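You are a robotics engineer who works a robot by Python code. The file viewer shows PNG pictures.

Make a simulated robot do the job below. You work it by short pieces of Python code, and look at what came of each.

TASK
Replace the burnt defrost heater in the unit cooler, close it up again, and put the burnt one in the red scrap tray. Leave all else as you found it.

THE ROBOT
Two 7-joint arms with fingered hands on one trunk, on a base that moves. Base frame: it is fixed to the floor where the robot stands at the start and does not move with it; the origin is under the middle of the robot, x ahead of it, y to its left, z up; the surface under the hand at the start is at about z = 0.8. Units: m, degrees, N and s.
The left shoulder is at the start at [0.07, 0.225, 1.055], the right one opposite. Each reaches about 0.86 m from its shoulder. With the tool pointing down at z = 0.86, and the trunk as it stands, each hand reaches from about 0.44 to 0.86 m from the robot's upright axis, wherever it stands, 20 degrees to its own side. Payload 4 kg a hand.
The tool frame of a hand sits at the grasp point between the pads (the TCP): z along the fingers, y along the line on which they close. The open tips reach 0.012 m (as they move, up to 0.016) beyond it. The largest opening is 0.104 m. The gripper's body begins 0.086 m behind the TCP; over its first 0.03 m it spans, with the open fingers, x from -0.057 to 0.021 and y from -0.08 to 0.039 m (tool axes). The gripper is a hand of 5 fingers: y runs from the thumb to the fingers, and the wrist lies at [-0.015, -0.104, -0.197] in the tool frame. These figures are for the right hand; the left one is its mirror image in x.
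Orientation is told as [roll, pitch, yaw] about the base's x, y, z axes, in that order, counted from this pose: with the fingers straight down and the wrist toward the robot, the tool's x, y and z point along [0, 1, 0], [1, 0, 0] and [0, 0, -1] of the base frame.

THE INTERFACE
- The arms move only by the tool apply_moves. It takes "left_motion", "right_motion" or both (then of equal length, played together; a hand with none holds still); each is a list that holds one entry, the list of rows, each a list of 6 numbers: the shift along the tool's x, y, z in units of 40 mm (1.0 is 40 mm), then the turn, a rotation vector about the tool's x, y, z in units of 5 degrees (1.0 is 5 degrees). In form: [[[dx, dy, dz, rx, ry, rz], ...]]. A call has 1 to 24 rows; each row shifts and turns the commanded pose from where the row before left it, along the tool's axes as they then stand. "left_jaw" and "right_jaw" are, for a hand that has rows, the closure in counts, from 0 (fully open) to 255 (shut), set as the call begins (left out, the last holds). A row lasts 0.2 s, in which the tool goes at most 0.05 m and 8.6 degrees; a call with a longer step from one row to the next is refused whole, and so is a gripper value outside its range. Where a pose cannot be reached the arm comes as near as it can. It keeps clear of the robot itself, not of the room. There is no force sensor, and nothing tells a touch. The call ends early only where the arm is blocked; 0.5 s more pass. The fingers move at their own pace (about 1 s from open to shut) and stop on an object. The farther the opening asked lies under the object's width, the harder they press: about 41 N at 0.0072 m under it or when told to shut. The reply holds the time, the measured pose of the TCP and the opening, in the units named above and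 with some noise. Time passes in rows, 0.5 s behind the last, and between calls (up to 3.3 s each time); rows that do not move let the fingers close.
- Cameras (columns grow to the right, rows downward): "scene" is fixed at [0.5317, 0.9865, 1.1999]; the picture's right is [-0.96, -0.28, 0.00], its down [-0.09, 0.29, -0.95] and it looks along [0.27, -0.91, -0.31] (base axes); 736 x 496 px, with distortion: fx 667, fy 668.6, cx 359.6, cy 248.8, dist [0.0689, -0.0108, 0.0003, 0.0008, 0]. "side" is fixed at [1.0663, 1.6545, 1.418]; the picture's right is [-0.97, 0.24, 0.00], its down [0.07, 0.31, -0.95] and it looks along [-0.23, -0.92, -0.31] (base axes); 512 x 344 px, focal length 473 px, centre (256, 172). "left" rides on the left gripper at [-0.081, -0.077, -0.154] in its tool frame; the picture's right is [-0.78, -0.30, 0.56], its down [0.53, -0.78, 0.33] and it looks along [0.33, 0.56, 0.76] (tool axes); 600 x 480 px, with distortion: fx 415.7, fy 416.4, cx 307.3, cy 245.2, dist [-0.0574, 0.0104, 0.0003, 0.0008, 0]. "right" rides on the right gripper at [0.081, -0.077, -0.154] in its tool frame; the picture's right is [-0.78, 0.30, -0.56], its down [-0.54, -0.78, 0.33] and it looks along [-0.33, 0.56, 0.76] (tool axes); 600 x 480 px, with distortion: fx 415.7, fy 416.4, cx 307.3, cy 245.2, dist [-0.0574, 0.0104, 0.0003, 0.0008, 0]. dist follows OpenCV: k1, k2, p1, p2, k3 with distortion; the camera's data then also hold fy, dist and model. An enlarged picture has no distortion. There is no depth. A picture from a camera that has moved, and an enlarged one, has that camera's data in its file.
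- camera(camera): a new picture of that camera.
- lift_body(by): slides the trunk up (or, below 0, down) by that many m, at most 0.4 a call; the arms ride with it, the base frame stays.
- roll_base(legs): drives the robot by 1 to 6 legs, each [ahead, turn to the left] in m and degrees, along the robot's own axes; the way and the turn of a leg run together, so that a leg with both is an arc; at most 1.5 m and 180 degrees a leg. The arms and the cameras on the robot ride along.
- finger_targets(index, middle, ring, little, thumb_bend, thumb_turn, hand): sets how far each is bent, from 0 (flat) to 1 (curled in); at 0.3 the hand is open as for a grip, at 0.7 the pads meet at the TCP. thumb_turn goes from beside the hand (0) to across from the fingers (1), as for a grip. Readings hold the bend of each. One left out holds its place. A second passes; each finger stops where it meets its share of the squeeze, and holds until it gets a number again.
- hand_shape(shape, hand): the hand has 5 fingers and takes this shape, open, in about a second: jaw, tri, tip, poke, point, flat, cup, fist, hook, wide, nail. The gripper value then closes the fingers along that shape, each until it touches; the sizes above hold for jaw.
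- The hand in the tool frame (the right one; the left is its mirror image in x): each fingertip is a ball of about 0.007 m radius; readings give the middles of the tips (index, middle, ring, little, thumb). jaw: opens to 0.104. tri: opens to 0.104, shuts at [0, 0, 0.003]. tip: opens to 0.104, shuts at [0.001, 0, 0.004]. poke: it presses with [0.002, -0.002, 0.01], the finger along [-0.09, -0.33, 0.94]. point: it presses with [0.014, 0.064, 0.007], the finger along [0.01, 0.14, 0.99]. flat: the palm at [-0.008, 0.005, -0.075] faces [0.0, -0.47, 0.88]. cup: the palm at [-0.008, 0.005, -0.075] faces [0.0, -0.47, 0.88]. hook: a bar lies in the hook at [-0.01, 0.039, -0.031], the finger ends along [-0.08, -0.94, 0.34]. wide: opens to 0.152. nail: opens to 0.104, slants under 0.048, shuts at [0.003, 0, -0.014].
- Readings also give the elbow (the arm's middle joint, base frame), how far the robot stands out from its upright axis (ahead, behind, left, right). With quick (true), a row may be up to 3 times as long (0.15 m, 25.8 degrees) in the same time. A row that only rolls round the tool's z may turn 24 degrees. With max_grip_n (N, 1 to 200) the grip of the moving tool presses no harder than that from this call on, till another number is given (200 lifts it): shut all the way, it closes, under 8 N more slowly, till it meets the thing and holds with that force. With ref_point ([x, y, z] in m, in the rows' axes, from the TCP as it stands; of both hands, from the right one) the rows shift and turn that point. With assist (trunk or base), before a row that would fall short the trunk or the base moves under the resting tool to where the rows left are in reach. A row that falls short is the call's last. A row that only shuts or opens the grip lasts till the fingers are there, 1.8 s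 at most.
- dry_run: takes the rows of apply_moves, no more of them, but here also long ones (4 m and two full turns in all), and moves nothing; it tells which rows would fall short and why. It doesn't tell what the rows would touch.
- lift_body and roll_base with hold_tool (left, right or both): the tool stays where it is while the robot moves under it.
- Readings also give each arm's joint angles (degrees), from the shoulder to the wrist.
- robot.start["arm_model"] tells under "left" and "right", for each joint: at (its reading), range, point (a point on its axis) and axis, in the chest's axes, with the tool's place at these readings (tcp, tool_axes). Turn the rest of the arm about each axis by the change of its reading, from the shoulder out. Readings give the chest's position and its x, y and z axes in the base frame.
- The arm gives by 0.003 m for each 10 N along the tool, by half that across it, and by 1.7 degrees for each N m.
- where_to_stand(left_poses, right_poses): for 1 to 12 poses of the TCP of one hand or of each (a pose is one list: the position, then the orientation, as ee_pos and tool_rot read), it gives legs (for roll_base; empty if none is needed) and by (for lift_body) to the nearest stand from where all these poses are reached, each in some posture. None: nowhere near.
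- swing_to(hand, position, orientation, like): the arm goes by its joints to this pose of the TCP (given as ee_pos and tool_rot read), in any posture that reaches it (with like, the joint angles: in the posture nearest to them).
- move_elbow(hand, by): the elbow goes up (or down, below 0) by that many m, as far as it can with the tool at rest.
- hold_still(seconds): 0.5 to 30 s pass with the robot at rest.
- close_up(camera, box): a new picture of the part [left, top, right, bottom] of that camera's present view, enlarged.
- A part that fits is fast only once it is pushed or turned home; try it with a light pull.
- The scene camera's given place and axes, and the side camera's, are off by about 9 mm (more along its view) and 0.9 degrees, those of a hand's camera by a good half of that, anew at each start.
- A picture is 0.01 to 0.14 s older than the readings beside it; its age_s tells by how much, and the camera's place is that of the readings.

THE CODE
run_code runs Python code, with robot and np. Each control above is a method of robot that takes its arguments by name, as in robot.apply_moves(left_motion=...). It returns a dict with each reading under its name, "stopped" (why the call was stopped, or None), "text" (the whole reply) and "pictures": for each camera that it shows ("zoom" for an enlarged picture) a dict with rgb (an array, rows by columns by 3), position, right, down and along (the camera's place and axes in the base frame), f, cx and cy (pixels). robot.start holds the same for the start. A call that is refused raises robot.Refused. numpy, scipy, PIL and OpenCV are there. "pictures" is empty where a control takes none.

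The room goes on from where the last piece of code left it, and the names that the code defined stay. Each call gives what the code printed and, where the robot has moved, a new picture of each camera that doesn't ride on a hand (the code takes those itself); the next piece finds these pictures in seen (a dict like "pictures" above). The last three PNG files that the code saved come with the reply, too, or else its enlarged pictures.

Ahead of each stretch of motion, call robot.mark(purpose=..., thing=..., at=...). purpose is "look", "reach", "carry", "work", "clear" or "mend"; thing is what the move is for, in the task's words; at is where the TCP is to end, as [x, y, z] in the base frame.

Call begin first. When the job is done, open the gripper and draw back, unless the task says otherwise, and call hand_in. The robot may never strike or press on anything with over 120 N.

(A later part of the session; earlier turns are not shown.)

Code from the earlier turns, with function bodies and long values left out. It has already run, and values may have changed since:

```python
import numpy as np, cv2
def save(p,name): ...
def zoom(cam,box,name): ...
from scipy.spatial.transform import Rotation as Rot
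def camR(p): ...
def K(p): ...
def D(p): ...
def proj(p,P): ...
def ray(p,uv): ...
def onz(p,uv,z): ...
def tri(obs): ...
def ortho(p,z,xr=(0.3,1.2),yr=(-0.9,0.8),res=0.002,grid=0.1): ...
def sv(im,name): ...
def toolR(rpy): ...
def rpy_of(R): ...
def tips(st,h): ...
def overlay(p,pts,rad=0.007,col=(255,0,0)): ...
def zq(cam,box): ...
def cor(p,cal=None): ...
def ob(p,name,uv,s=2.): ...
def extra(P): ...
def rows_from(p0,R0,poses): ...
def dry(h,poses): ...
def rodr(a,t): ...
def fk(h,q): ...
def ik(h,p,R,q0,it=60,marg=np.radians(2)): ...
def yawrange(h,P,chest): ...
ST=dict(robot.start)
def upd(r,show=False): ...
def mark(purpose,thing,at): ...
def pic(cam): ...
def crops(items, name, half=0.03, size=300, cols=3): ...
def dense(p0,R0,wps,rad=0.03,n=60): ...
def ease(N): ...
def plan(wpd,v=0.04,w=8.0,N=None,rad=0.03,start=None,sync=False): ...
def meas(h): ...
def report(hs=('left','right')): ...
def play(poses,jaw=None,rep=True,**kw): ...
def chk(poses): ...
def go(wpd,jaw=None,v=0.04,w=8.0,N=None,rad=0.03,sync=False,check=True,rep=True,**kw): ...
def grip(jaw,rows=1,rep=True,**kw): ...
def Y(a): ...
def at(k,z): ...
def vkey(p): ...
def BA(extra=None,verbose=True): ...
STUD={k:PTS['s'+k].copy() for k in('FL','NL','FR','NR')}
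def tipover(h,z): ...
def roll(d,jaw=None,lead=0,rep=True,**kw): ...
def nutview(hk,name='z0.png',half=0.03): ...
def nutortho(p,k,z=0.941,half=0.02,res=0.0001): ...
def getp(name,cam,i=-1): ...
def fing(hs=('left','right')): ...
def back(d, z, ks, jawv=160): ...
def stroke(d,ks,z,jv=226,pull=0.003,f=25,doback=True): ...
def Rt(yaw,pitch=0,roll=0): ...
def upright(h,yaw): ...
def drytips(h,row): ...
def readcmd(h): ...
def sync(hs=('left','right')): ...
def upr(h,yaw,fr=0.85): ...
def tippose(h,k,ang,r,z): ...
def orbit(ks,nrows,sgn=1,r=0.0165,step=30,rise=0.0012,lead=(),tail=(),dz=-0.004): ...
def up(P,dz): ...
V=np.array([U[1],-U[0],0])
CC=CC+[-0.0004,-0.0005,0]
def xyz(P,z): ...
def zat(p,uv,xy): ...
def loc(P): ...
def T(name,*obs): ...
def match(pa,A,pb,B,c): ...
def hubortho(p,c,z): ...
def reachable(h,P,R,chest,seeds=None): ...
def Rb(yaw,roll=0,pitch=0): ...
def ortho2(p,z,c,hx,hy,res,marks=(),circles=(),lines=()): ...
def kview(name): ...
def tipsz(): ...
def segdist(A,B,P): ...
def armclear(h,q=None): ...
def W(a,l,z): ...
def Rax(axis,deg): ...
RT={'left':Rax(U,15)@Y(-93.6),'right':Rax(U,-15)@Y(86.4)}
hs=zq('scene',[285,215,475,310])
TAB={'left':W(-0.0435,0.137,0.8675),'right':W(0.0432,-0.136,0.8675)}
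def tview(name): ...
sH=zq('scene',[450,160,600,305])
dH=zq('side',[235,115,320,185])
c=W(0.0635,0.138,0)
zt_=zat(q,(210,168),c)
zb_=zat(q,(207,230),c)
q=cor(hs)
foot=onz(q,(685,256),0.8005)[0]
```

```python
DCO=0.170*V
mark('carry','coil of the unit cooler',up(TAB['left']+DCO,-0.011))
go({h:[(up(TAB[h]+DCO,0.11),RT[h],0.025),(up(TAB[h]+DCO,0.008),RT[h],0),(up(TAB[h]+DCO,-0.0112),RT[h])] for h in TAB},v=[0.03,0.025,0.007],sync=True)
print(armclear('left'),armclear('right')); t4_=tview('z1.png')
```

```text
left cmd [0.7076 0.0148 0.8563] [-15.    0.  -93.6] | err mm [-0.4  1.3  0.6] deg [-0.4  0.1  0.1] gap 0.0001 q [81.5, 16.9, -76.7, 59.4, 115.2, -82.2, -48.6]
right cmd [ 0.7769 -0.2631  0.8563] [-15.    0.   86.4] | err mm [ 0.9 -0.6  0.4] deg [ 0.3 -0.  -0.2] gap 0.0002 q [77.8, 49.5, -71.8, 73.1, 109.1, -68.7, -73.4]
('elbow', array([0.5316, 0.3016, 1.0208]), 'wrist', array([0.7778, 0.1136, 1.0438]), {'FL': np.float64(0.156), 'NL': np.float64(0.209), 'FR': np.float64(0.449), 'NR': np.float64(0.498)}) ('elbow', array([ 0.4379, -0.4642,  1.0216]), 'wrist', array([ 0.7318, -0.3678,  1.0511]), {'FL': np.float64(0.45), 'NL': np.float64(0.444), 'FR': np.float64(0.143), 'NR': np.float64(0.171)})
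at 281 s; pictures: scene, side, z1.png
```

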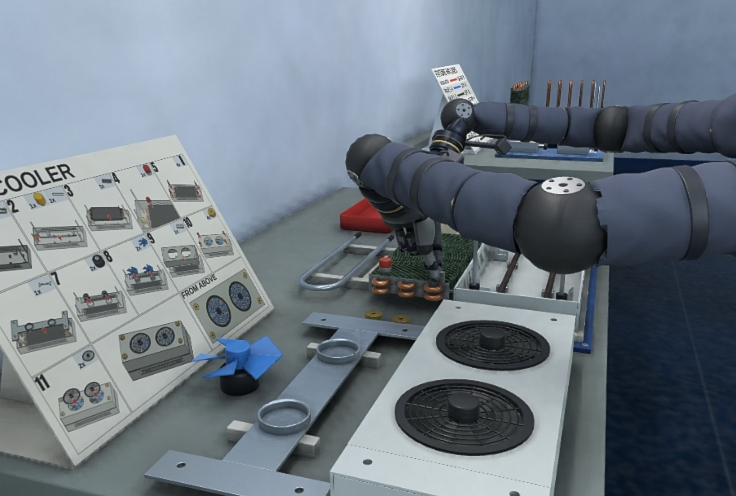

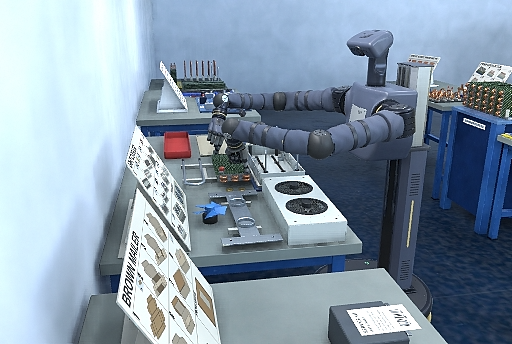

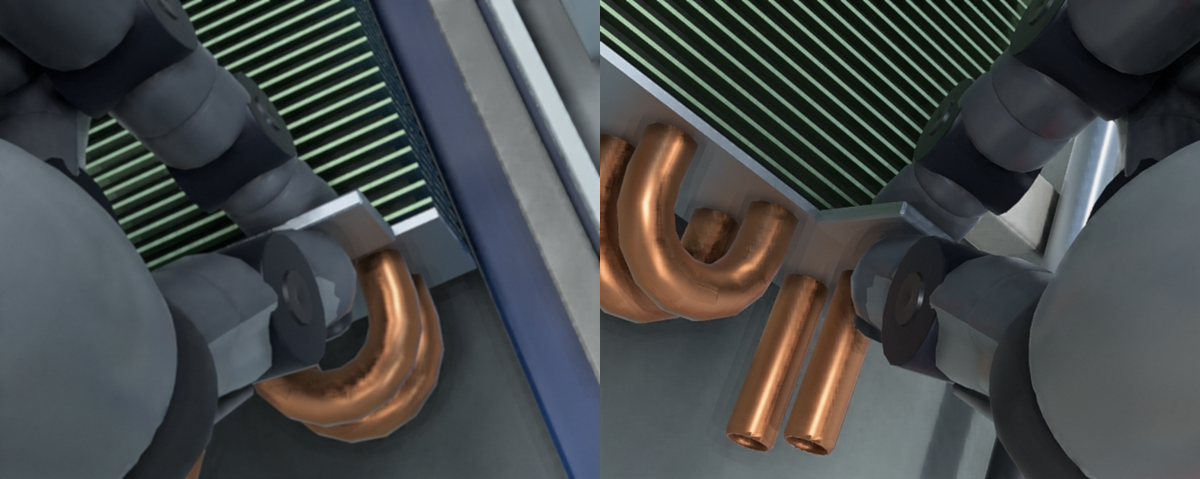

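```python
COIL={h:up(TAB[h]+DCO,-0.0112) for h in TAB}
mark('clear','coil of the unit cooler',up(COIL['left'],0.05))
grip({'left':200,'right':200},rep=False)
wl=[(up(COIL['left'],0.04),RT['left'],0),([0.74,0.05,0.99],Rb(-65),0.04),([0.86,0.0,0.96],Rb(-15,0,-8))]
wr=[(up(COIL['right'],0.04),RT['right'],0),([0.73,-0.25,1.0],Rb(55),0.04),(W(0,0.0,0.975),Rb(-3.6))]
mark('reach','burnt defrost heater',W(0,0,0.975))
go({'left':wl,'right':wr},v=[0.02,0.04,0.04],sync=True)
upd(robot.hand_shape(shape='jaw',hand='right')); upd(robot.hand_shape(shape='jaw',hand='left'))
L7=pic('left'); R7=pic('right'); save(L7,'l.png'); save(R7,'r.png'); sI=zq('scene',[460,215,595,305]); save(sI,'z2.png')
```

```text
left cmd [0.86 0.   0.96] [  0.  -8. -15.] | err mm [-2.  -1.7  0.5] deg [-0.1  0.1 -0.3] gap 0.02 q [99.7, 13.3, -90.8, 66.3, 68.2, -60.4, 44.6]
right cmd [ 0.5727 -0.114   0.975 ] [ 0.   0.  -3.6] | err mm [1.3 0.4 0.9] deg [ 0.1 -0.3  0.2] gap 0.0229 q [106.3, 42.1, -81.1, 132.3, 74.8, -98.4, 91.0]
at 289 s; pictures: scene, side, l.png, r.png, z2.png
```

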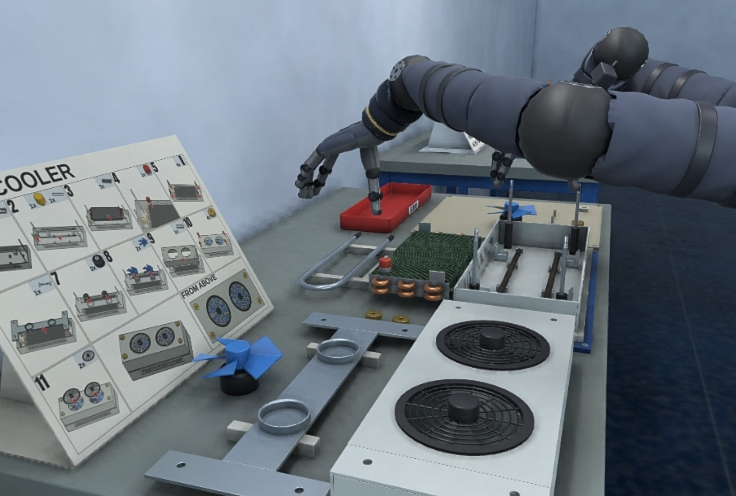

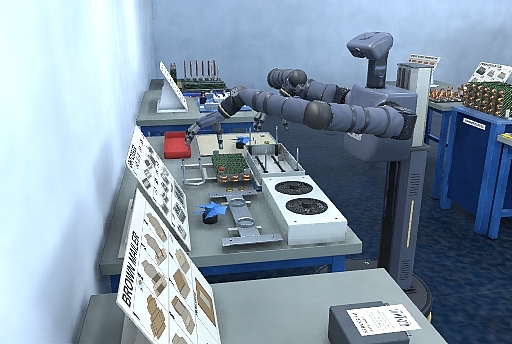

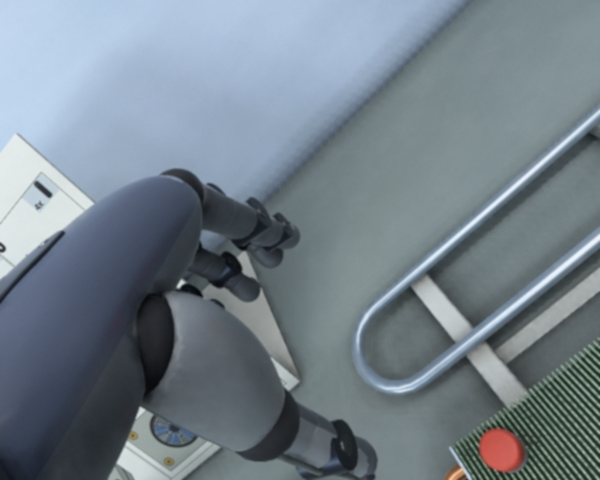

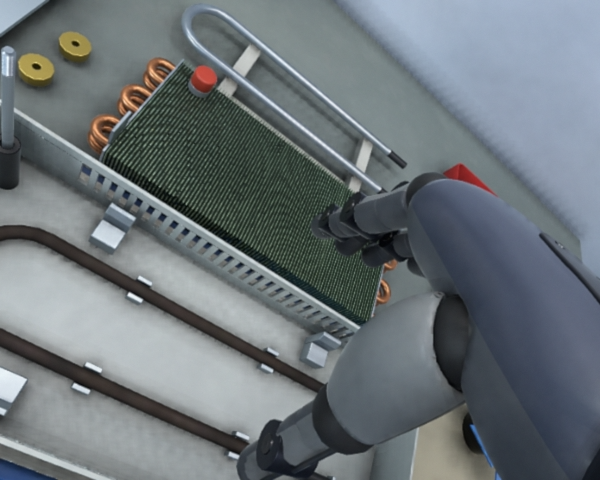

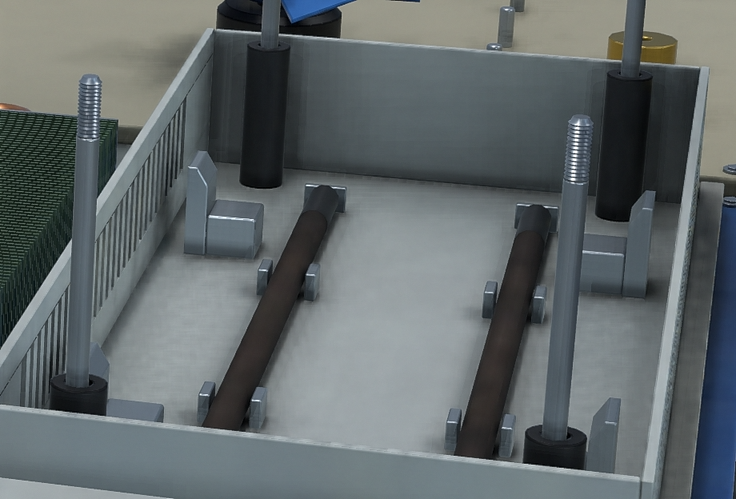

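```python
R8=pic('right'); L8=pic('left'); S8=pic('scene')
```

```text
at 291 s; pictures: none, as the robot has not moved
```

```python
save(R8,'R8.png'); save(L8,'L8.png'); save(S8,'S8.png'); report()
```

```text
left cmd [0.86 0.   0.96] [  0.  -8. -15.] | err mm [-2.  -1.4  0.5] deg [-0.1  0.1 -0.3] gap 0.0945 q [99.7, 13.4, -90.8, 66.3, 68.2, -60.4, 44.5]
right cmd [ 0.5727 -0.114   0.975 ] [ 0.   0.  -3.6] | err mm [1.4 0.4 0.8] deg [-0.1 -0.2  0.2] gap 0.0993 q [106.3, 42.1, -81.1, 132.3, 74.8, -98.4, 90.9]
at 291 s; pictures: R8.png, L8.png, S8.png
```

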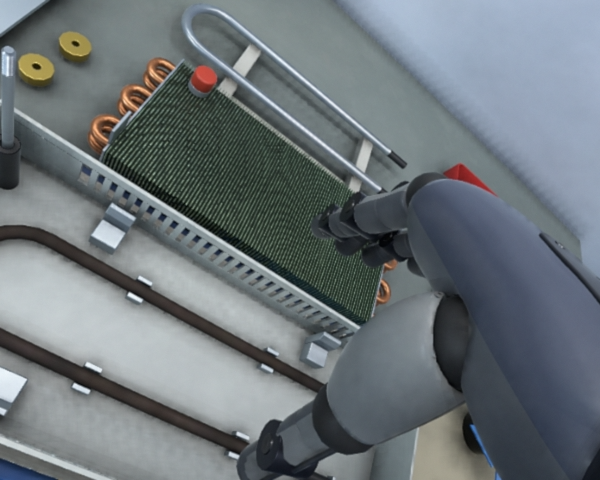

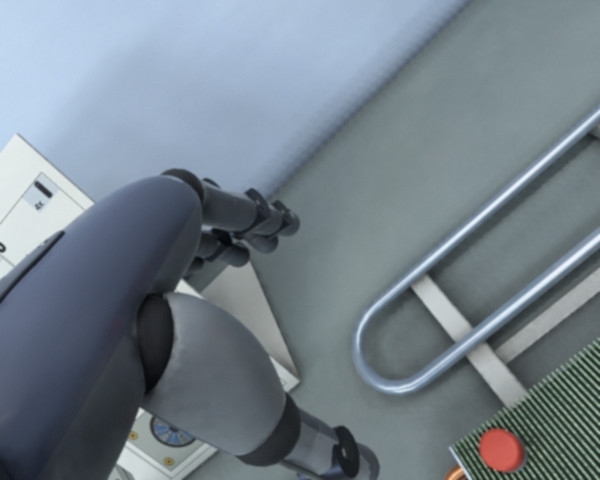

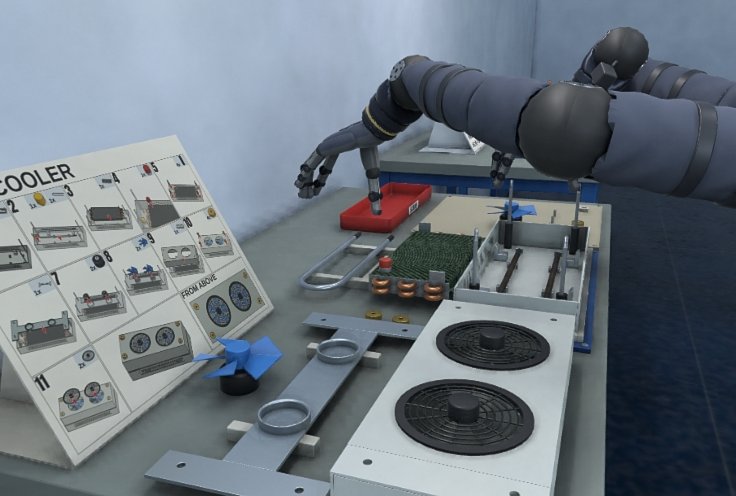

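```python
zA=zq('right',[0,190,340,462]); save(zA,'zA.png')
def gridlines(z,accs,als):
    return [(W(a,als[0],z),W(a,als[-1],z)) for a in accs]+[(W(accs[0],l,z),W(accs[-1],l,z)) for l in als]
im=ortho2(R8,0.818,CC,0.10,0.19,0.0004,marks=[W(a,l,0.818) for a in(-0.035,0,0.035) for l in(-0.15,-0.1,-0.05,0,0.05,0.1,0.15)])
sv(im,'o1.png')
zS=zq('scene',[440,200,610,315]); save(zS,'zS.png')
```

```text
at 294 s; pictures: zA.png, o1.png, zS.png
```

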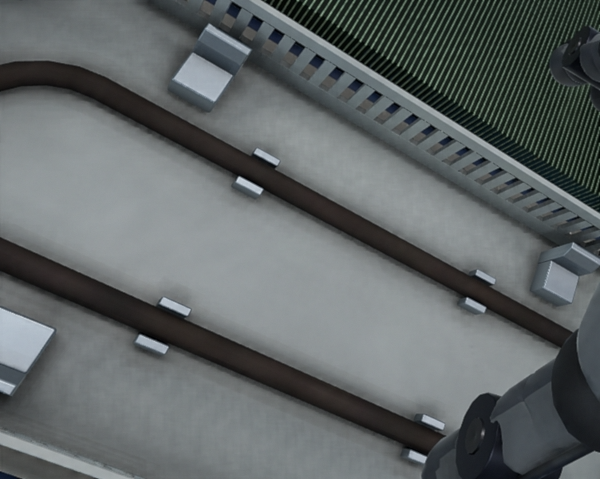

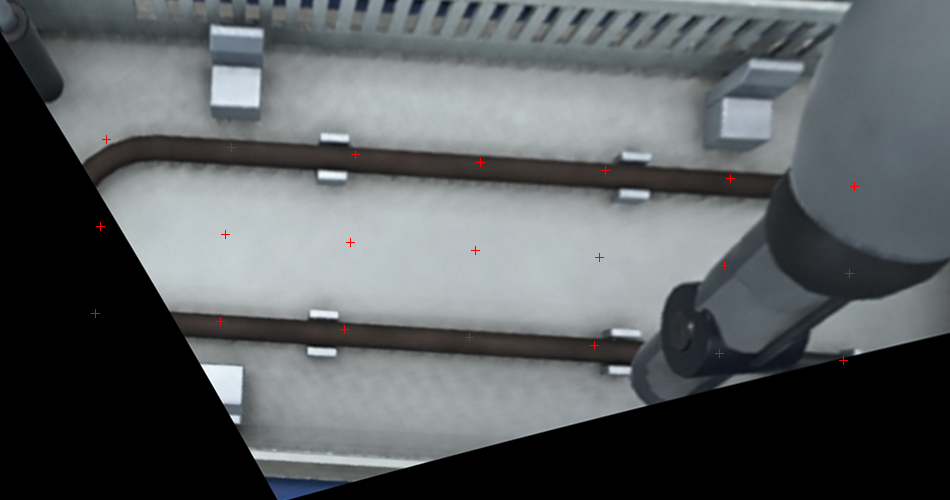

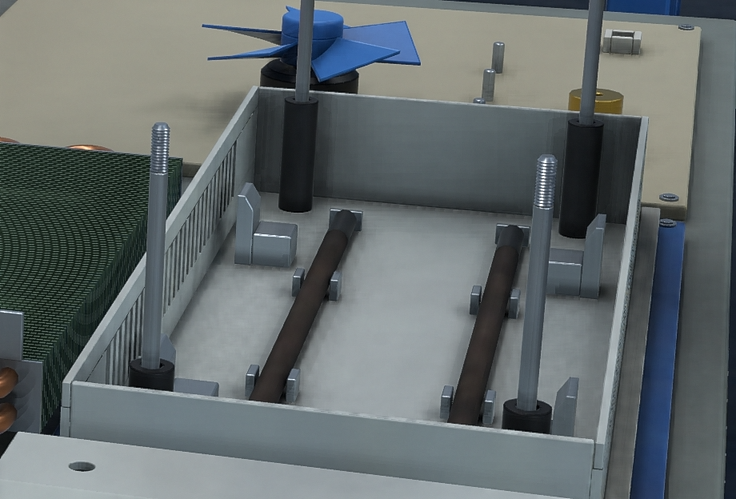

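```python
zB=zq('scene',[488,240,530,298]); save(zB,'zB.png')
zC=zq('scene',[530,243,580,305]); save(zC,'zC.png')
zD=zq('right',[55,345,135,409]); save(zD,'zD.png')
```

```text
at 296 s; pictures: zB.png, zC.png, zD.png
```

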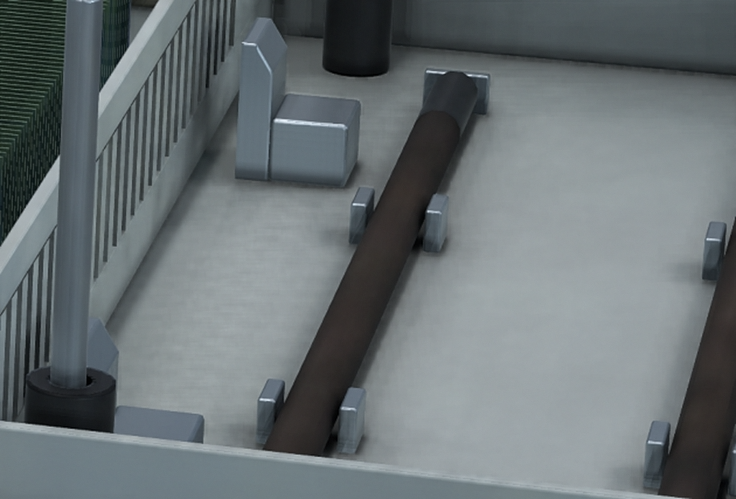

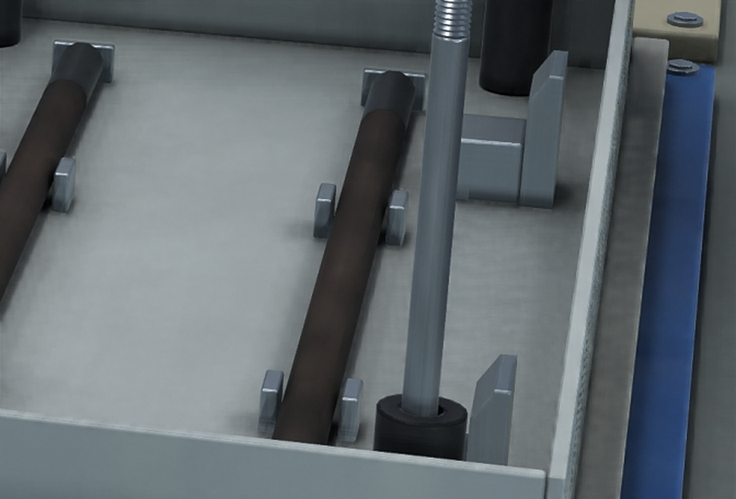

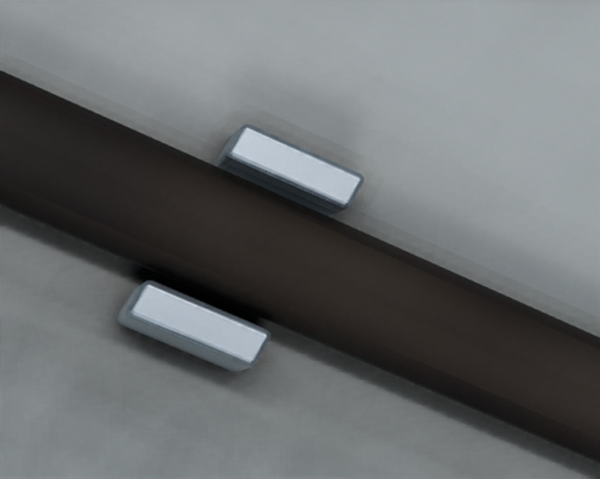

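```python
T('NL in',(zD,(294,167)),(zC,(272,380)))
T('NL out',(zD,(198,324)),(zC,(352,388)))
T('FL out',(zA,(266,156)),(zB,(271,391)))
T('FL in',(zA,(248,185)),(zB,(352,399)))
T('FR out',(zA,(484,276)),(zB,(362,197)))
T('FR in',(zA,(473,304)),(zB,(437,203)))
T('NR in',(zA,(430,421)),(zC,(326,192)))
# floor height: bottom of cheeks in scene view
for nm,p,uv,xy in [('FL in bottom',zB,(349,452),W(0.0275,0.066,0)),('FR in bottom',zB,(434,251),W(0.0275,-0.054,0)),('NL in bottom',zC,(269,432),W(-0.0275,0.066,0)),('spacer FR',zB,(357,74),W(0.06,-0.171,0))]:
    print(nm,zat(cor(p),uv,xy))
for z in (0.818,0.82,0.822):
    print(z,loc(onz(cor(zB),(458,72),z)[0]),loc(onz(cor(zC),(394,71),z)[0]))
zE=zq('right',[280,420,400,480]); save(zE,'zE.png')
zF=zq('right',[160,0,420,208]); save(zF,'zF.png')
zG=zq('scene',[290,222,410,302]); save(zG,'zG.png')
```

```text
NL in [ 0.5477 -0.0536  0.8198] local [-0.0288  0.0587  0.8198] [array([ 5.9, -9.6]), array([4.8, 1.2])]
NL out [ 0.5326 -0.0527  0.82  ] local [-0.0438  0.0586  0.82  ] [array([  6.1, -10.2]), array([4.9, 1. ])]
FL out [ 0.6179 -0.0575  0.8195] local [0.0416 0.0592 0.8195] [array([ 0.8, -1.2]), array([3.1, 1.4])]
FL in [ 0.6028 -0.0565  0.8197] local [0.0265 0.0592 0.8197] [array([ 1.1, -1.6]), array([4.1, 1.7])]
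FR out [ 0.6104 -0.1774  0.8195] local [ 0.0416 -0.0609  0.8195] [array([ 0.8, -1.4]), array([3.5, 1.6])]
FR in [ 0.5953 -0.1758  0.8201] local [ 0.0264 -0.0603  0.8201] [array([ 0.8, -1.6]), array([3.8, 1.6])]
NR in [ 0.5402 -0.1721  0.8202] local [-0.0288 -0.06    0.8202] [array([ 0.9, -2.1]), array([4.3, 1. ])]
FL in bottom (np.float64(0.8119199105742656), array([-0.0011, -0.0001]))
FR in bottom (np.float64(0.8120680802505144), array([-0.001, -0.   ]))
NL in bottom (np.float64(0.811859532722937), array([-0.0011, -0.    ]))
spacer FR (np.float64(0.812200129493623), array([-0.0014, -0.0001]))
0.818 [ 0.0355 -0.1607  0.818 ] [-0.0347 -0.161   0.818 ]
0.82 [ 0.0348 -0.1541  0.82  ] [-0.035  -0.1544  0.82  ]
0.822 [ 0.0341 -0.1476  0.822 ] [-0.0353 -0.1479  0.822 ]
at 299 s; pictures: zE.png, zF.png, zG.png
```

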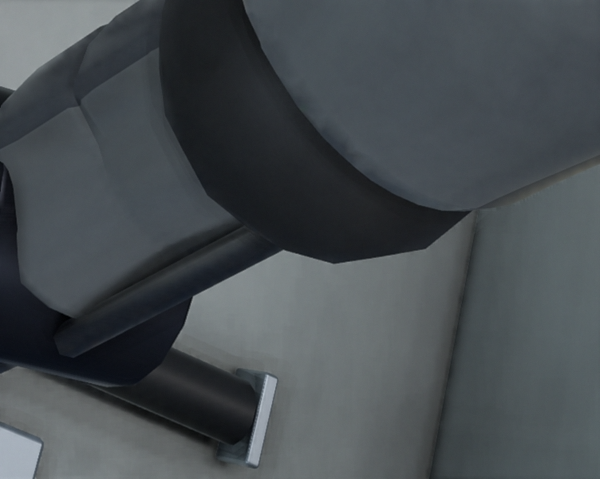

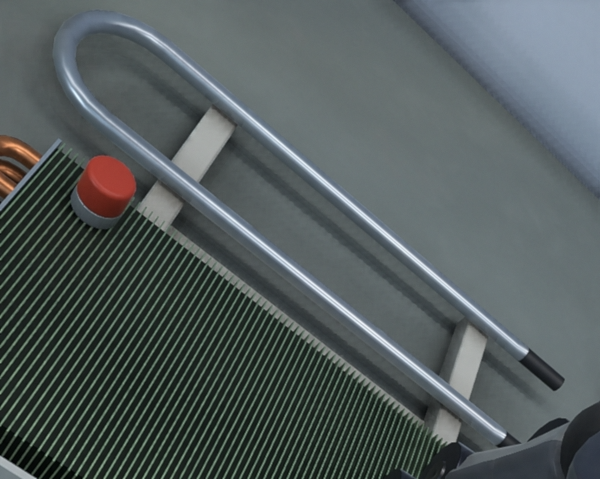

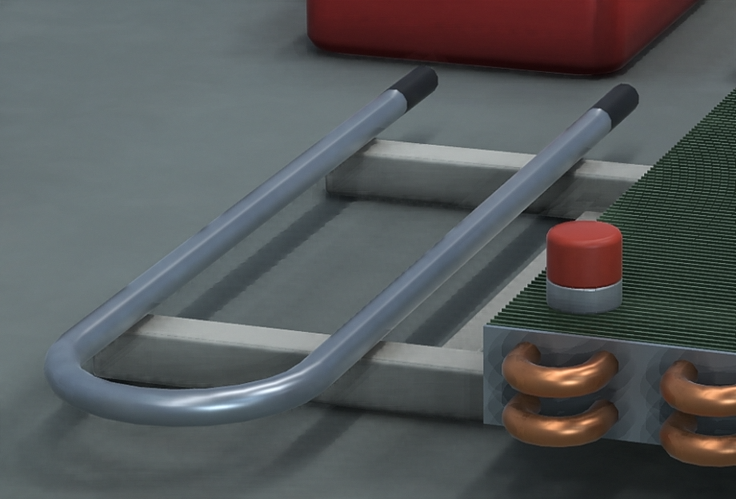

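```python
T('stop N',(zE,(263,420)),(zC,(394,71)))
print('old tip',loc(onz(cor(zE),(247,417),0.817)[0]))
T('new far tip end',(zF,(561,384)),(zG,(429,76)))
T('new far tip begin',(zF,(524,357)),(zG,(398,101)))
T('new near tip begin',(zF,(505,440)),(zG,(602,119)))
NC=np.array([0.892,-0.12,0.821])
ims=[]
for p in (L8,zF):
    ims.append(ortho2(p,0.821,NC,0.10,0.19,0.0004,marks=[W(a,l,0.821) for a in(0.25,0.285,0.32,0.355) for l in(-0.15,-0.1,-0.05,0,0.05,0.1,0.15)]))
sv(ims[0],'o1.png'); sv(ims[1],'o2.png')
zH=zq('left',[340,220,600,428]); save(zH,'zH.png')
print(ST['left_fingertips'],ST['right_fingertips'])
```

```text
stop N [ 0.5272 -0.2662  0.8198] local [-0.0359 -0.1549  0.8198] [array([ 1.7, -6.1]), array([4.1, 0.8])]
old tip [-0.037  -0.1535  0.817 ]
new far tip end [ 0.917  -0.2875  0.8213] local [ 0.3545 -0.1516  0.8213] [array([-0.3,  0.4]), array([-0.4, -0.7])]
new far tip begin [ 0.9187 -0.2585  0.82  ] local [ 0.3544 -0.1225  0.82  ] [array([ 0.6, -0.6]), array([0.8, 1.2])]
new near tip begin [ 0.8495 -0.2557  0.8204] local [ 0.2851 -0.1241  0.8204] [array([-0.2,  0.2]), array([-0.3, -0.4])]
[[-0.0033, 0.0576, 0.0029], [0.0111, 0.0552, 0.0031], [0.0279, 0.0519, 0.0023], [0.0443, 0.0476, -0.0141], [-0.0001, -0.0581, 0.0024]] [[0.0062, 0.0583, 0.0022], [-0.0105, 0.059, 0.0033], [-0.0273, 0.0594, -0.0005], [-0.0428, 0.0564, -0.0192], [-0.0002, -0.0596, 0.0027]]
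at 301 s; pictures: o1.png, o2.png, zH.png
```

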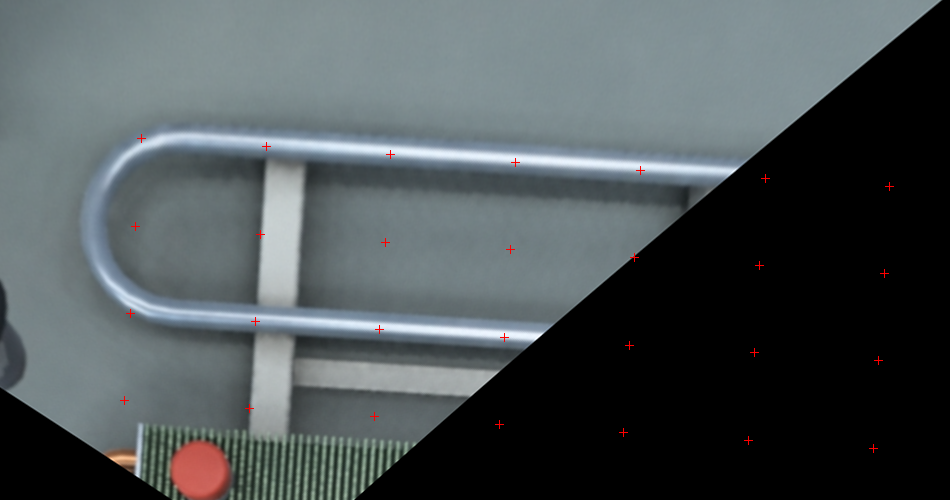

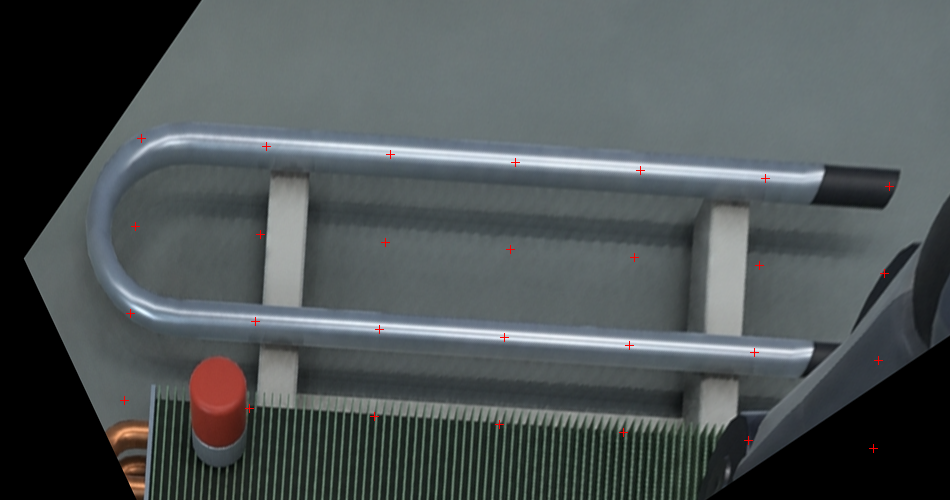

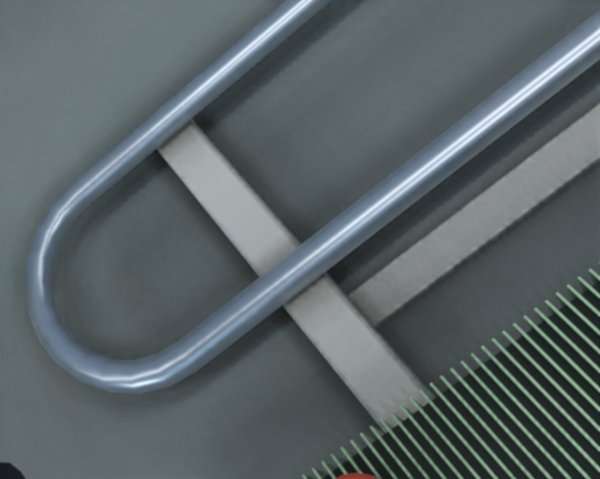

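```python
ch=np.array(ST['chest position'])
for tilt in (0,-3,-5,-8):
    for pit in (0,-2):
        R=Rb(-3.6,tilt,pit)
        print(tilt,pit,[reachable('left',W(0.320,0.013,z),R,ch) for z in (0.822,0.90,0.96)], 'wrist',np.round(W(0.32,0.013,0.822)+R@np.array([0.015,-0.104,-0.197]),3))
print('right pan',[reachable('right',W(0,0.013,z),Y(-3.6),ch) for z in (0.82,0.9,0.96)],'stand',[reachable('right',W(0.32,0.013,z),Y(-3.6),ch) for z in (0.82,0.9,0.96)])
print('left pan',[reachable('left',W(0,0.013,z),Y(-3.6),ch) for z in (0.82,0.9,0.96)])
for tilt in (0,-3,-5):
    ps=plan({'left':[(W(0.320,0.013,0.90),Rb(-3.6,tilt,0)),(W(0.320,0.013,0.822),Rb(-3.6,tilt,0))]})
    print(tilt,chk(ps))
print(robot.dry_run(left_motion=[[[0,0,0,0,0,0]]])['text'])
```

```text
0 0 [np.float64(18.0), np.float64(17.7), np.float64(21.5)] wrist [ 0.79  -0.1    1.019]
0 -2 [np.float64(14.1), np.float64(13.5), np.float64(17.3)] wrist [ 0.783 -0.099  1.015]
-3 0 [np.float64(14.4), np.float64(14.0), np.float64(17.9)] wrist [ 0.791 -0.089  1.018]
-3 -2 [np.float64(10.4), np.float64(9.8), np.float64(13.6)] wrist [ 0.784 -0.089  1.014]
-5 0 [np.float64(12.0), np.float64(11.6), np.float64(15.6)] wrist [ 0.791 -0.083  1.017]
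-5 -2 [np.float64(8.1), np.float64(7.5), np.float64(11.3)] wrist [ 0.784 -0.082  1.013]
-8 0 [np.float64(8.7), np.float64(8.2), np.float64(12.2)] wrist [ 0.792 -0.072  1.015]
-8 -2 [np.float64(4.6), np.float64(4.0), np.float64(7.8)] wrist [ 0.785 -0.072  1.011]
right pan [np.float64(0.0), np.float64(0.0), np.float64(0.0)] stand [np.float64(0.1), np.float64(0.0), np.float64(0.1)]
left pan [np.float64(0.0), np.float64(0.1), np.float64(0.1)]
DRY: 7 ["left hand would fall short: row 4, 5 (row 4: the arm would meet the robot's body; short by 0.012 m and 1.0 degrees; no clear posture reaches the last pose from here; it does with the base 0.1 m ahead and 0.0 to the left; it does with the tool turned by [-2.0, -30.0, 0.0] degrees about the base axes; with assist the robot looks for a place from which the rows are in reach)"]
0 False
DRY: 7 ['left hand would fall short: row 4, 5 (row 4: the arm is stretched; short by 0.008 m and 1.0 degrees; no clear posture reaches the last pose from here; it does with the base 0.1 m ahead and 0.0 to the left; it does with the tool turned by [-2.0, -30.0, 2.0] degrees about the base axes; with assist the robot looks for a place from which the rows are in reach)']
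-3 False
DRY: 7 ['left hand would fall short: row 4, 5 (row 4: the arm is stretched; short by 0.004 m and 0.0 degrees; no clear posture reaches the last pose from here; it does with the base 0.1 m ahead and 0.0 to the left; it does with the tool turned by [-2.0, -30.0, 3.0] degrees about the base axes; with assist the robot looks for a place from which the rows are in reach)']
-5 False
every row is in reach
left fingertips at the last pose, as now bent (base frame): [[0.915, -0.021, 0.965], [0.919, -0.004, 0.964], [0.923, 0.012, 0.968], [0.923, 0.028, 0.987], [0.803, 0.015, 0.951]]
at 303 s; pictures: scene, side
```

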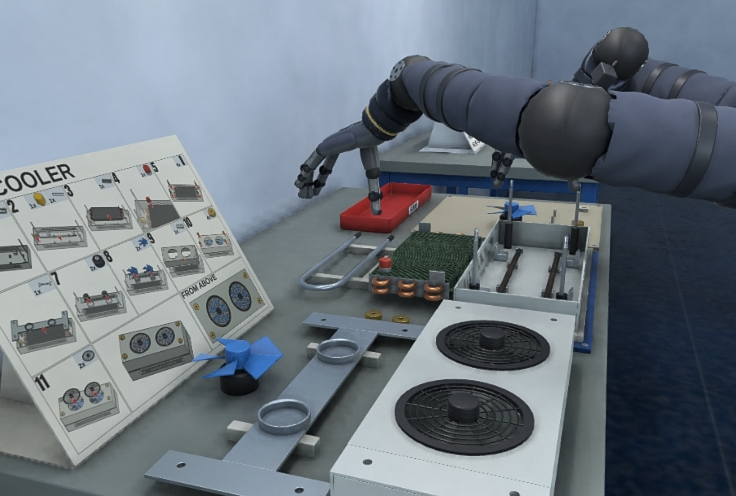

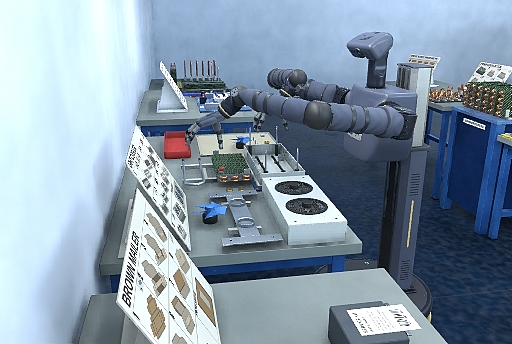

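```python
print({k:v for k,v in ST.items() if 'chest' in k or 'stand' in k or 'out' in k})
mark('reach','new heater',W(0.320,0.013,0.822))
r=upd(robot.roll_base(legs=[[0.014,-3.6]])); sync()
print({k:v for k,v in ST.items() if 'chest' in k}); report()
for h in ('left','right'):
    r=upd(robot.hand_shape(shape='tri',hand=h))
print(ST['left_fingertips'],ST['left_finger_gap']); print(ST['right_fingertips'],ST['right_finger_gap'])
ps=plan({'left':[(W(0.320,0.013,0.90),Y(-3.6)),(W(0.320,0.013,0.822),Y(-3.6)),(W(0.320,0.013,0.96),Y(-3.6))]}); print(chk(ps))
ps=plan({'right':[(W(0,0.013,0.90),Y(-3.6)),(W(0,0.013,0.822),Y(-3.6)),(W(0,0.013,0.96),Y(-3.6))]}); print(chk(ps))
```

```text
{'stands out': [0.786, 0.27, 0.35, 0.5], 'chest position': [0.1435, 0.0004, 1.0566], 'chest axes': [[1.0, 0.0025, -0.0002], [-0.0025, 1.0, 0.0001], [0.0002, -0.0001, 1.0]], "left joints allow a turn about the tool's z of": [60.0, -70.0], "right joints allow a turn about the tool's z of": [120.0, -240.0], 'left hand out of reach, approached as far as the arm can': 'row 6 (row 6: joint 4 at its end (1 is at the shoulder); short by 0.003 m and 2.0 degrees)'}
{'chest position': [0.1579, 0.0007, 1.0557], 'chest axes': [[0.9982, -0.0606, 0.0003], [0.0606, 0.9982, -0.0005], [-0.0002, 0.0005, 1.0]]}
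left cmd [ 0.8705 -0.0464  0.96  ] [  0.   -8.  -18.9] | err mm [-0.5  0.9  1.3] deg [-0. -0.  0.] gap 0.0979 q [99.7, 13.4, -90.8, 66.3, 68.2, -60.4, 44.5]
right cmd [ 0.5791 -0.1412  0.9755] [ 0.  -0.3 -7. ] | err mm [0.1 0.1 0.2] deg [-0.   0.1 -0. ] gap 0.0993 q [106.2, 42.1, -81.1, 132.3, 74.8, -98.4, 90.9]
[[-0.009, 0.0592, 0.0033], [0.0083, 0.0593, 0.004], [0.0244, -0.0069, -0.0546], [0.0363, -0.0088, -0.0621], [-0.0006, -0.0588, 0.0016]] 0.096
[[0.0093, 0.0597, 0.003], [-0.0084, 0.0597, 0.0039], [-0.0262, -0.0087, -0.0507], [-0.0379, -0.0083, -0.0559], [-0.0002, -0.0596, 0.0027]] 0.1027
DRY: 9 ["left hand would fall short: row 9 (row 9: the arm would meet the robot's body; short by 0.006 m and 0.0 degrees; another posture of the arm reaches the last pose; with assist the robot looks for a place from which the rows are in reach)"]
False
True
at 306 s; pictures: scene, side
```

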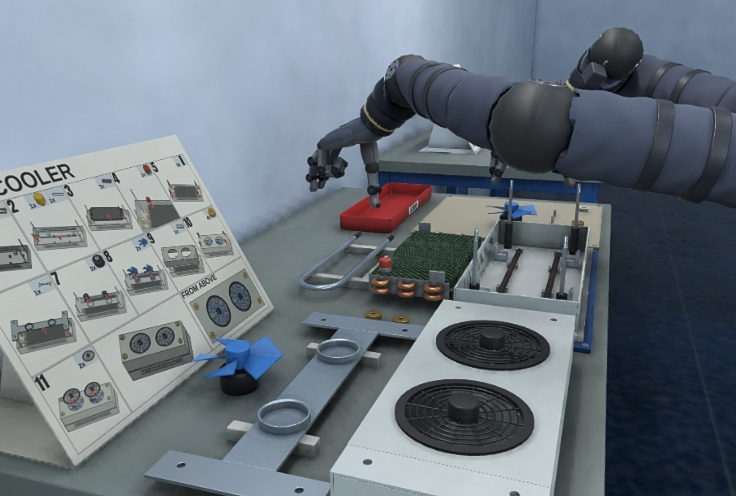

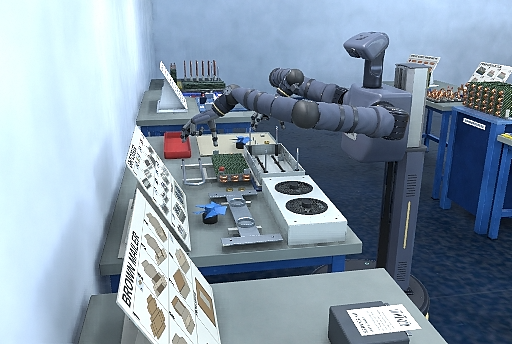

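```python
def chestT(): return np.array(ST['chest position']),np.array(ST['chest axes']).T
def armclear(h,q=None):
    q=np.radians(ST[h+'_joint angles']) if q is None else q; ch,A_=chestT()
    x,R,A,Pp=fk(h,q); sh,el,wr=[ch+A_@Pp[i] for i in (1,3,5)]
    return 'elbow',el,'wrist',wr,{k:round(min(segdist(sh,el,STUD[k]),segdist(el,wr,STUD[k])),3) for k in STUD}
def reach2(h,P,R,ch=None,yaw=None):
    c,A_=chestT()
    if ch is not None: c=np.array(ch); A_=Rot.from_euler('z',yaw,degrees=True).as_matrix()
    return reachable(h,A_.T@(np.array(P)-c),A_.T@R,np.zeros(3))
AL=0.014; RH=Y(-3.6)
mark('reach','new heater and burnt heater',W(0.320,AL,0.845))
go({'left':[(W(0.320,AL,0.88),RH),(W(0.320,AL,0.845),RH)],'right':[(W(-0.0005,AL,0.92),RH),(W(-0.0005,AL,0.845),RH)]},jaw={'left':15,'right':15},v=0.03,w=6,max_grip_n=15)
print(armclear('left'),armclear('right')); tipsz()
L9=pic('left'); R9=pic('right')
def tipsP(h): return np.array(ST[h+'_ee_pos'])+np.array(ST[h+'_fingertips'])@toolR(ST[h+'_tool_rot']).T
def overlay(p,pts,name):
    im=np.ascontiguousarray(p['rgb']).astype(np.uint8).copy()
    for u in proj(cor(p),pts): cv2.drawMarker(im,(int(round(u[0])),int(round(u[1]))),(255,0,0),cv2.MARKER_CROSS,7,1)
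    sv(im,name)
overlay(L9,[W(a,l,0.821) for a in(0.285,0.355) for l in(-0.153,-0.1,-0.05,AL,0.05,0.1,0.13)]+list(tipsP('left')),'L9.png')
overlay(R9,[W(a,l,0.817) for a in(-0.035,0.035) for l in(-0.153,-0.1,-0.06,AL,0.06,0.1,0.13)]+list(tipsP('right')),'R9.png')
```

```text
left cmd [ 0.893  -0.1201  0.845 ] [ 0.   0.  -3.6] | err mm [ 0.4 -0.9 -0.2] deg [ 0.1  0.1 -0.2] gap 0.095 q [89.1, -15.2, -92.3, 23.8, 65.9, -60.6, 45.8]
right cmd [ 0.5731 -0.1     0.845 ] [ 0.   0.  -3.6] | err mm [-1.4 -0.5 -1.3] deg [ 0.2 -0.1  0. ] gap 0.0952 q [91.7, 35.0, -94.9, 135.4, 51.8, -93.2, 100.8]
('elbow', array([0.5471, 0.0956, 1.05  ]), 'wrist', array([ 0.7892, -0.0988,  1.0418]), {'FL': np.float64(0.109), 'NL': np.float64(0.112), 'FR': np.float64(0.276), 'NR': np.float64(0.343)}) ('elbow', array([ 0.4843, -0.4186,  1.0623]), 'wrist', array([ 0.4669, -0.1092,  1.0415]), {'FL': np.float64(0.263), 'NL': np.float64(0.21), 'FR': np.float64(0.182), 'NR': np.float64(0.112)})
left [[0.3765, 0.0039, 0.8411], [0.2637, 0.0134, 0.8429]] [[-9.0, 56.0, 3.6], [8.8, 56.2, 4.3], [0.1, -56.8, 2.0]]
right [[0.0538, 0.0214, 0.84], [-0.0585, 0.013, 0.8416]] [[8.0, 55.6, 3.8], [-8.8, 56.3, 4.3], [-0.4, -56.7, 2.0]]
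at 308 s; pictures: scene, side, L9.png, R9.png
```

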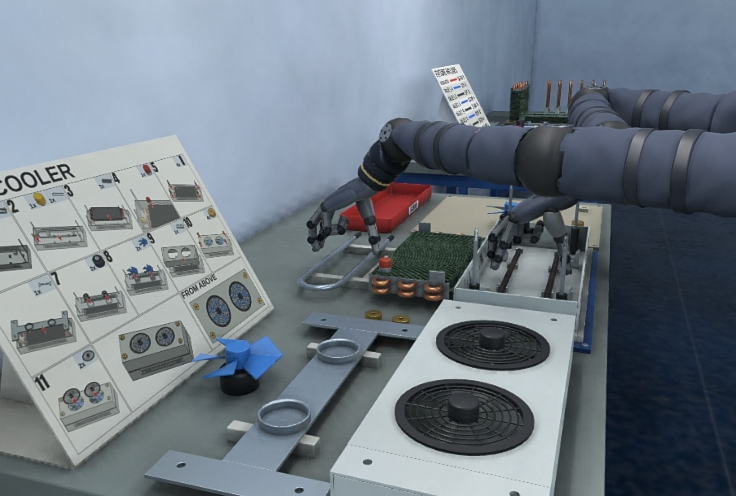

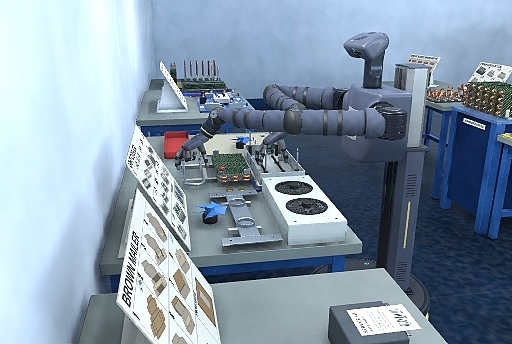

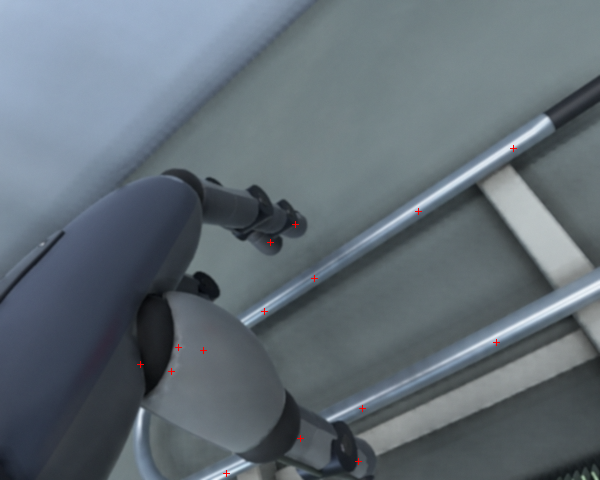

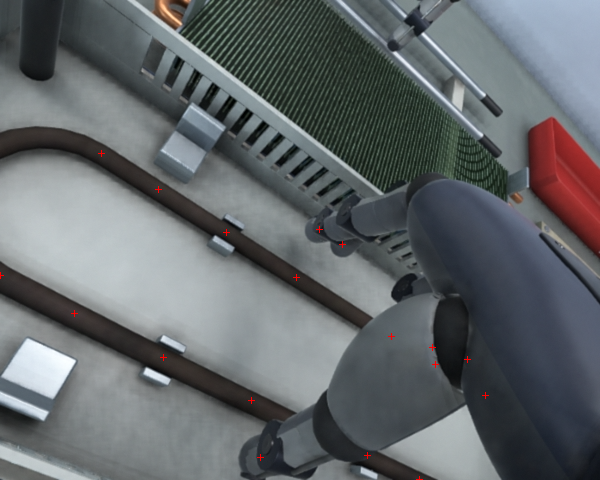

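```python
zR=zq('right',[120,190,360,400])
mark('reach','new heater and burnt heater',W(0.3205,AL,0.8215))
go({'left':[(W(0.3205,AL+0.0005,0.8212),RH)],'right':[(W(0.0005,AL,0.8228),RH)]},v=0.012,w=6); tipsz()
grip({'left':85},rows=3,max_grip_n=15); tipsz()
z1=zq('scene',[290,190,410,300]); save(z1,'z1.png')
z2=zq('scene',[470,215,590,305]); save(z2,'z2.png')
L10=pic('left'); save(L10,'L10.png')
```

```text
left cmd [ 0.8935 -0.1196  0.8212] [ 0.   0.  -3.6] | err mm [-0.7  0.3  0.9] deg [ 0.1 -0.  -0.2] gap 0.095 q [86.8, -15.2, -92.9, 23.6, 64.5, -58.6, 46.7]
right cmd [ 0.5741 -0.1     0.8228] [ 0.   0.  -3.6] | err mm [-0.2  0.   0.3] deg [ 0.1 -0.2  0.1] gap 0.0949 q [89.8, 34.5, -98.2, 135.0, 47.5, -91.9, 102.2]
left [[0.3758, 0.0056, 0.8185], [0.263, 0.0151, 0.8201]] [[-9.0, 56.0, 3.6], [8.8, 56.2, 4.3], [0.1, -56.8, 2.0]]
right [[0.0559, 0.0221, 0.8195], [-0.0564, 0.0135, 0.8209]] [[8.0, 55.6, 3.8], [-9.9, 57.1, 3.7], [-0.4, -56.7, 2.0]]
left cmd [ 0.8935 -0.1196  0.8212] [ 0.   0.  -3.6] | err mm [-0.7  0.4  0.7] deg [ 0.1  0.1 -0.2] gap 0.0743 q [86.8, -15.2, -92.9, 23.6, 64.5, -58.6, 46.7]
left [[0.365, 0.0056, 0.8172], [0.2766, 0.0148, 0.8182]] [[-9.1, 45.3, 4.6], [8.1, 45.0, 2.8], [-0.2, -43.2, 3.8]]
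right [[0.056, 0.022, 0.8199], [-0.0563, 0.0134, 0.8213]] [[8.0, 55.6, 3.8], [-9.8, 56.0, 4.1], [-0.4, -56.7, 2.0]]
at 311 s; pictures: scene, side, z1.png, z2.png, L10.png
```

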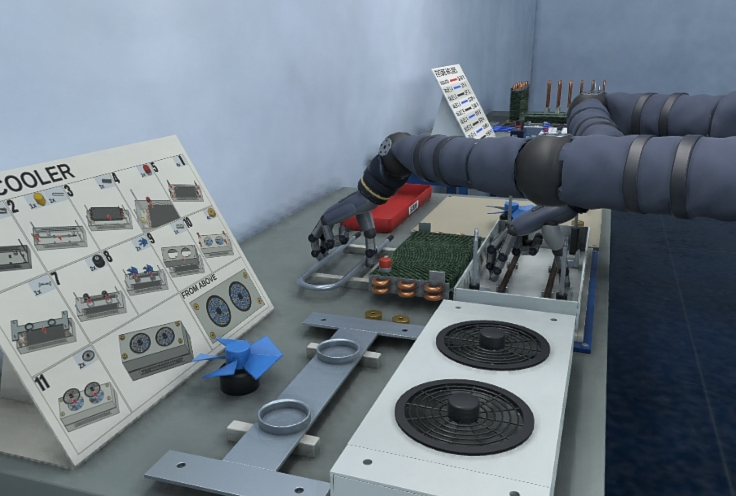

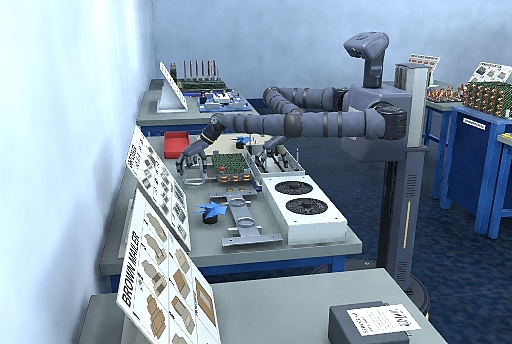

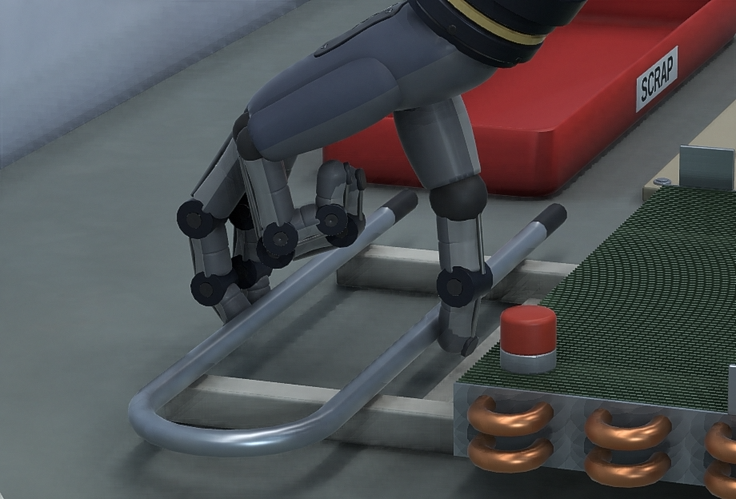

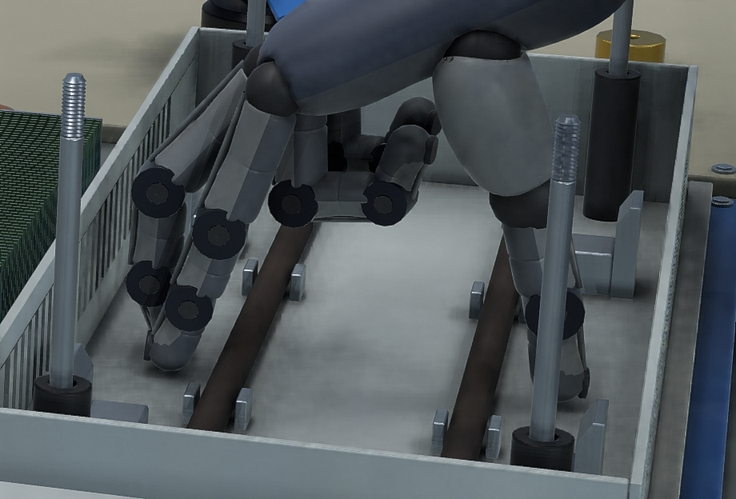

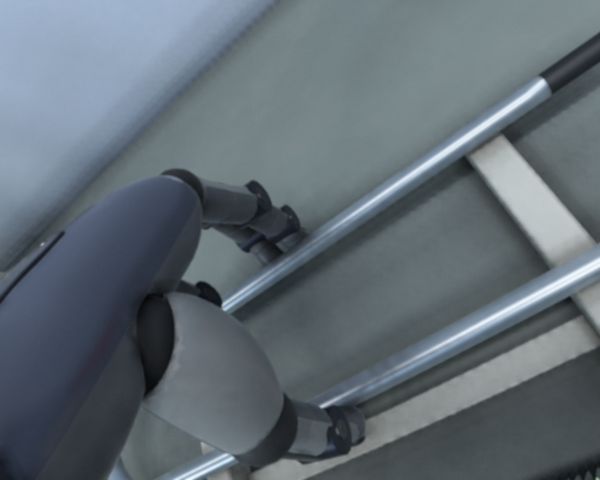

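```python
mark('carry','new heater',W(0.3205,AL,0.851))
go({'left':[(W(0.3205,AL+0.0005,0.8512),RH)]},v=0.012,w=6); tipsz()
z1=zq('scene',[290,190,410,300]); L11=pic('left')
def hpts(c,l0,z,yaw=0):
    return [W(c+a,l+l0,z) for a in(-0.035,0.035) for l in(-0.153,-0.124,-0.06,0.06,0.13)]+[W(c,0.166+l0,z)]
overlay(z1,hpts(0.3205,0,0.851),'z1.png'); overlay(L11,hpts(0.3205,0,0.851),'L11.png')
```

```text
left cmd [ 0.8935 -0.1196  0.8512] [ 0.   0.  -3.6] | err mm [0.  0.1 2.2] deg [ 0.1  0.1 -0.2] gap 0.0747 q [89.5, -14.9, -91.0, 24.3, 65.0, -61.3, 45.6]
left [[0.3658, 0.0054, 0.8487], [0.2773, 0.0146, 0.8497]] [[-9.1, 45.3, 4.6], [8.1, 45.0, 2.8], [-0.2, -43.2, 3.8]]
right [[0.056, 0.022, 0.8196], [-0.0563, 0.0134, 0.821]] [[8.0, 55.6, 3.8], [-9.8, 56.0, 4.1], [-0.4, -56.7, 2.0]]
at 312 s; pictures: scene, side, z1.png, L11.png
```

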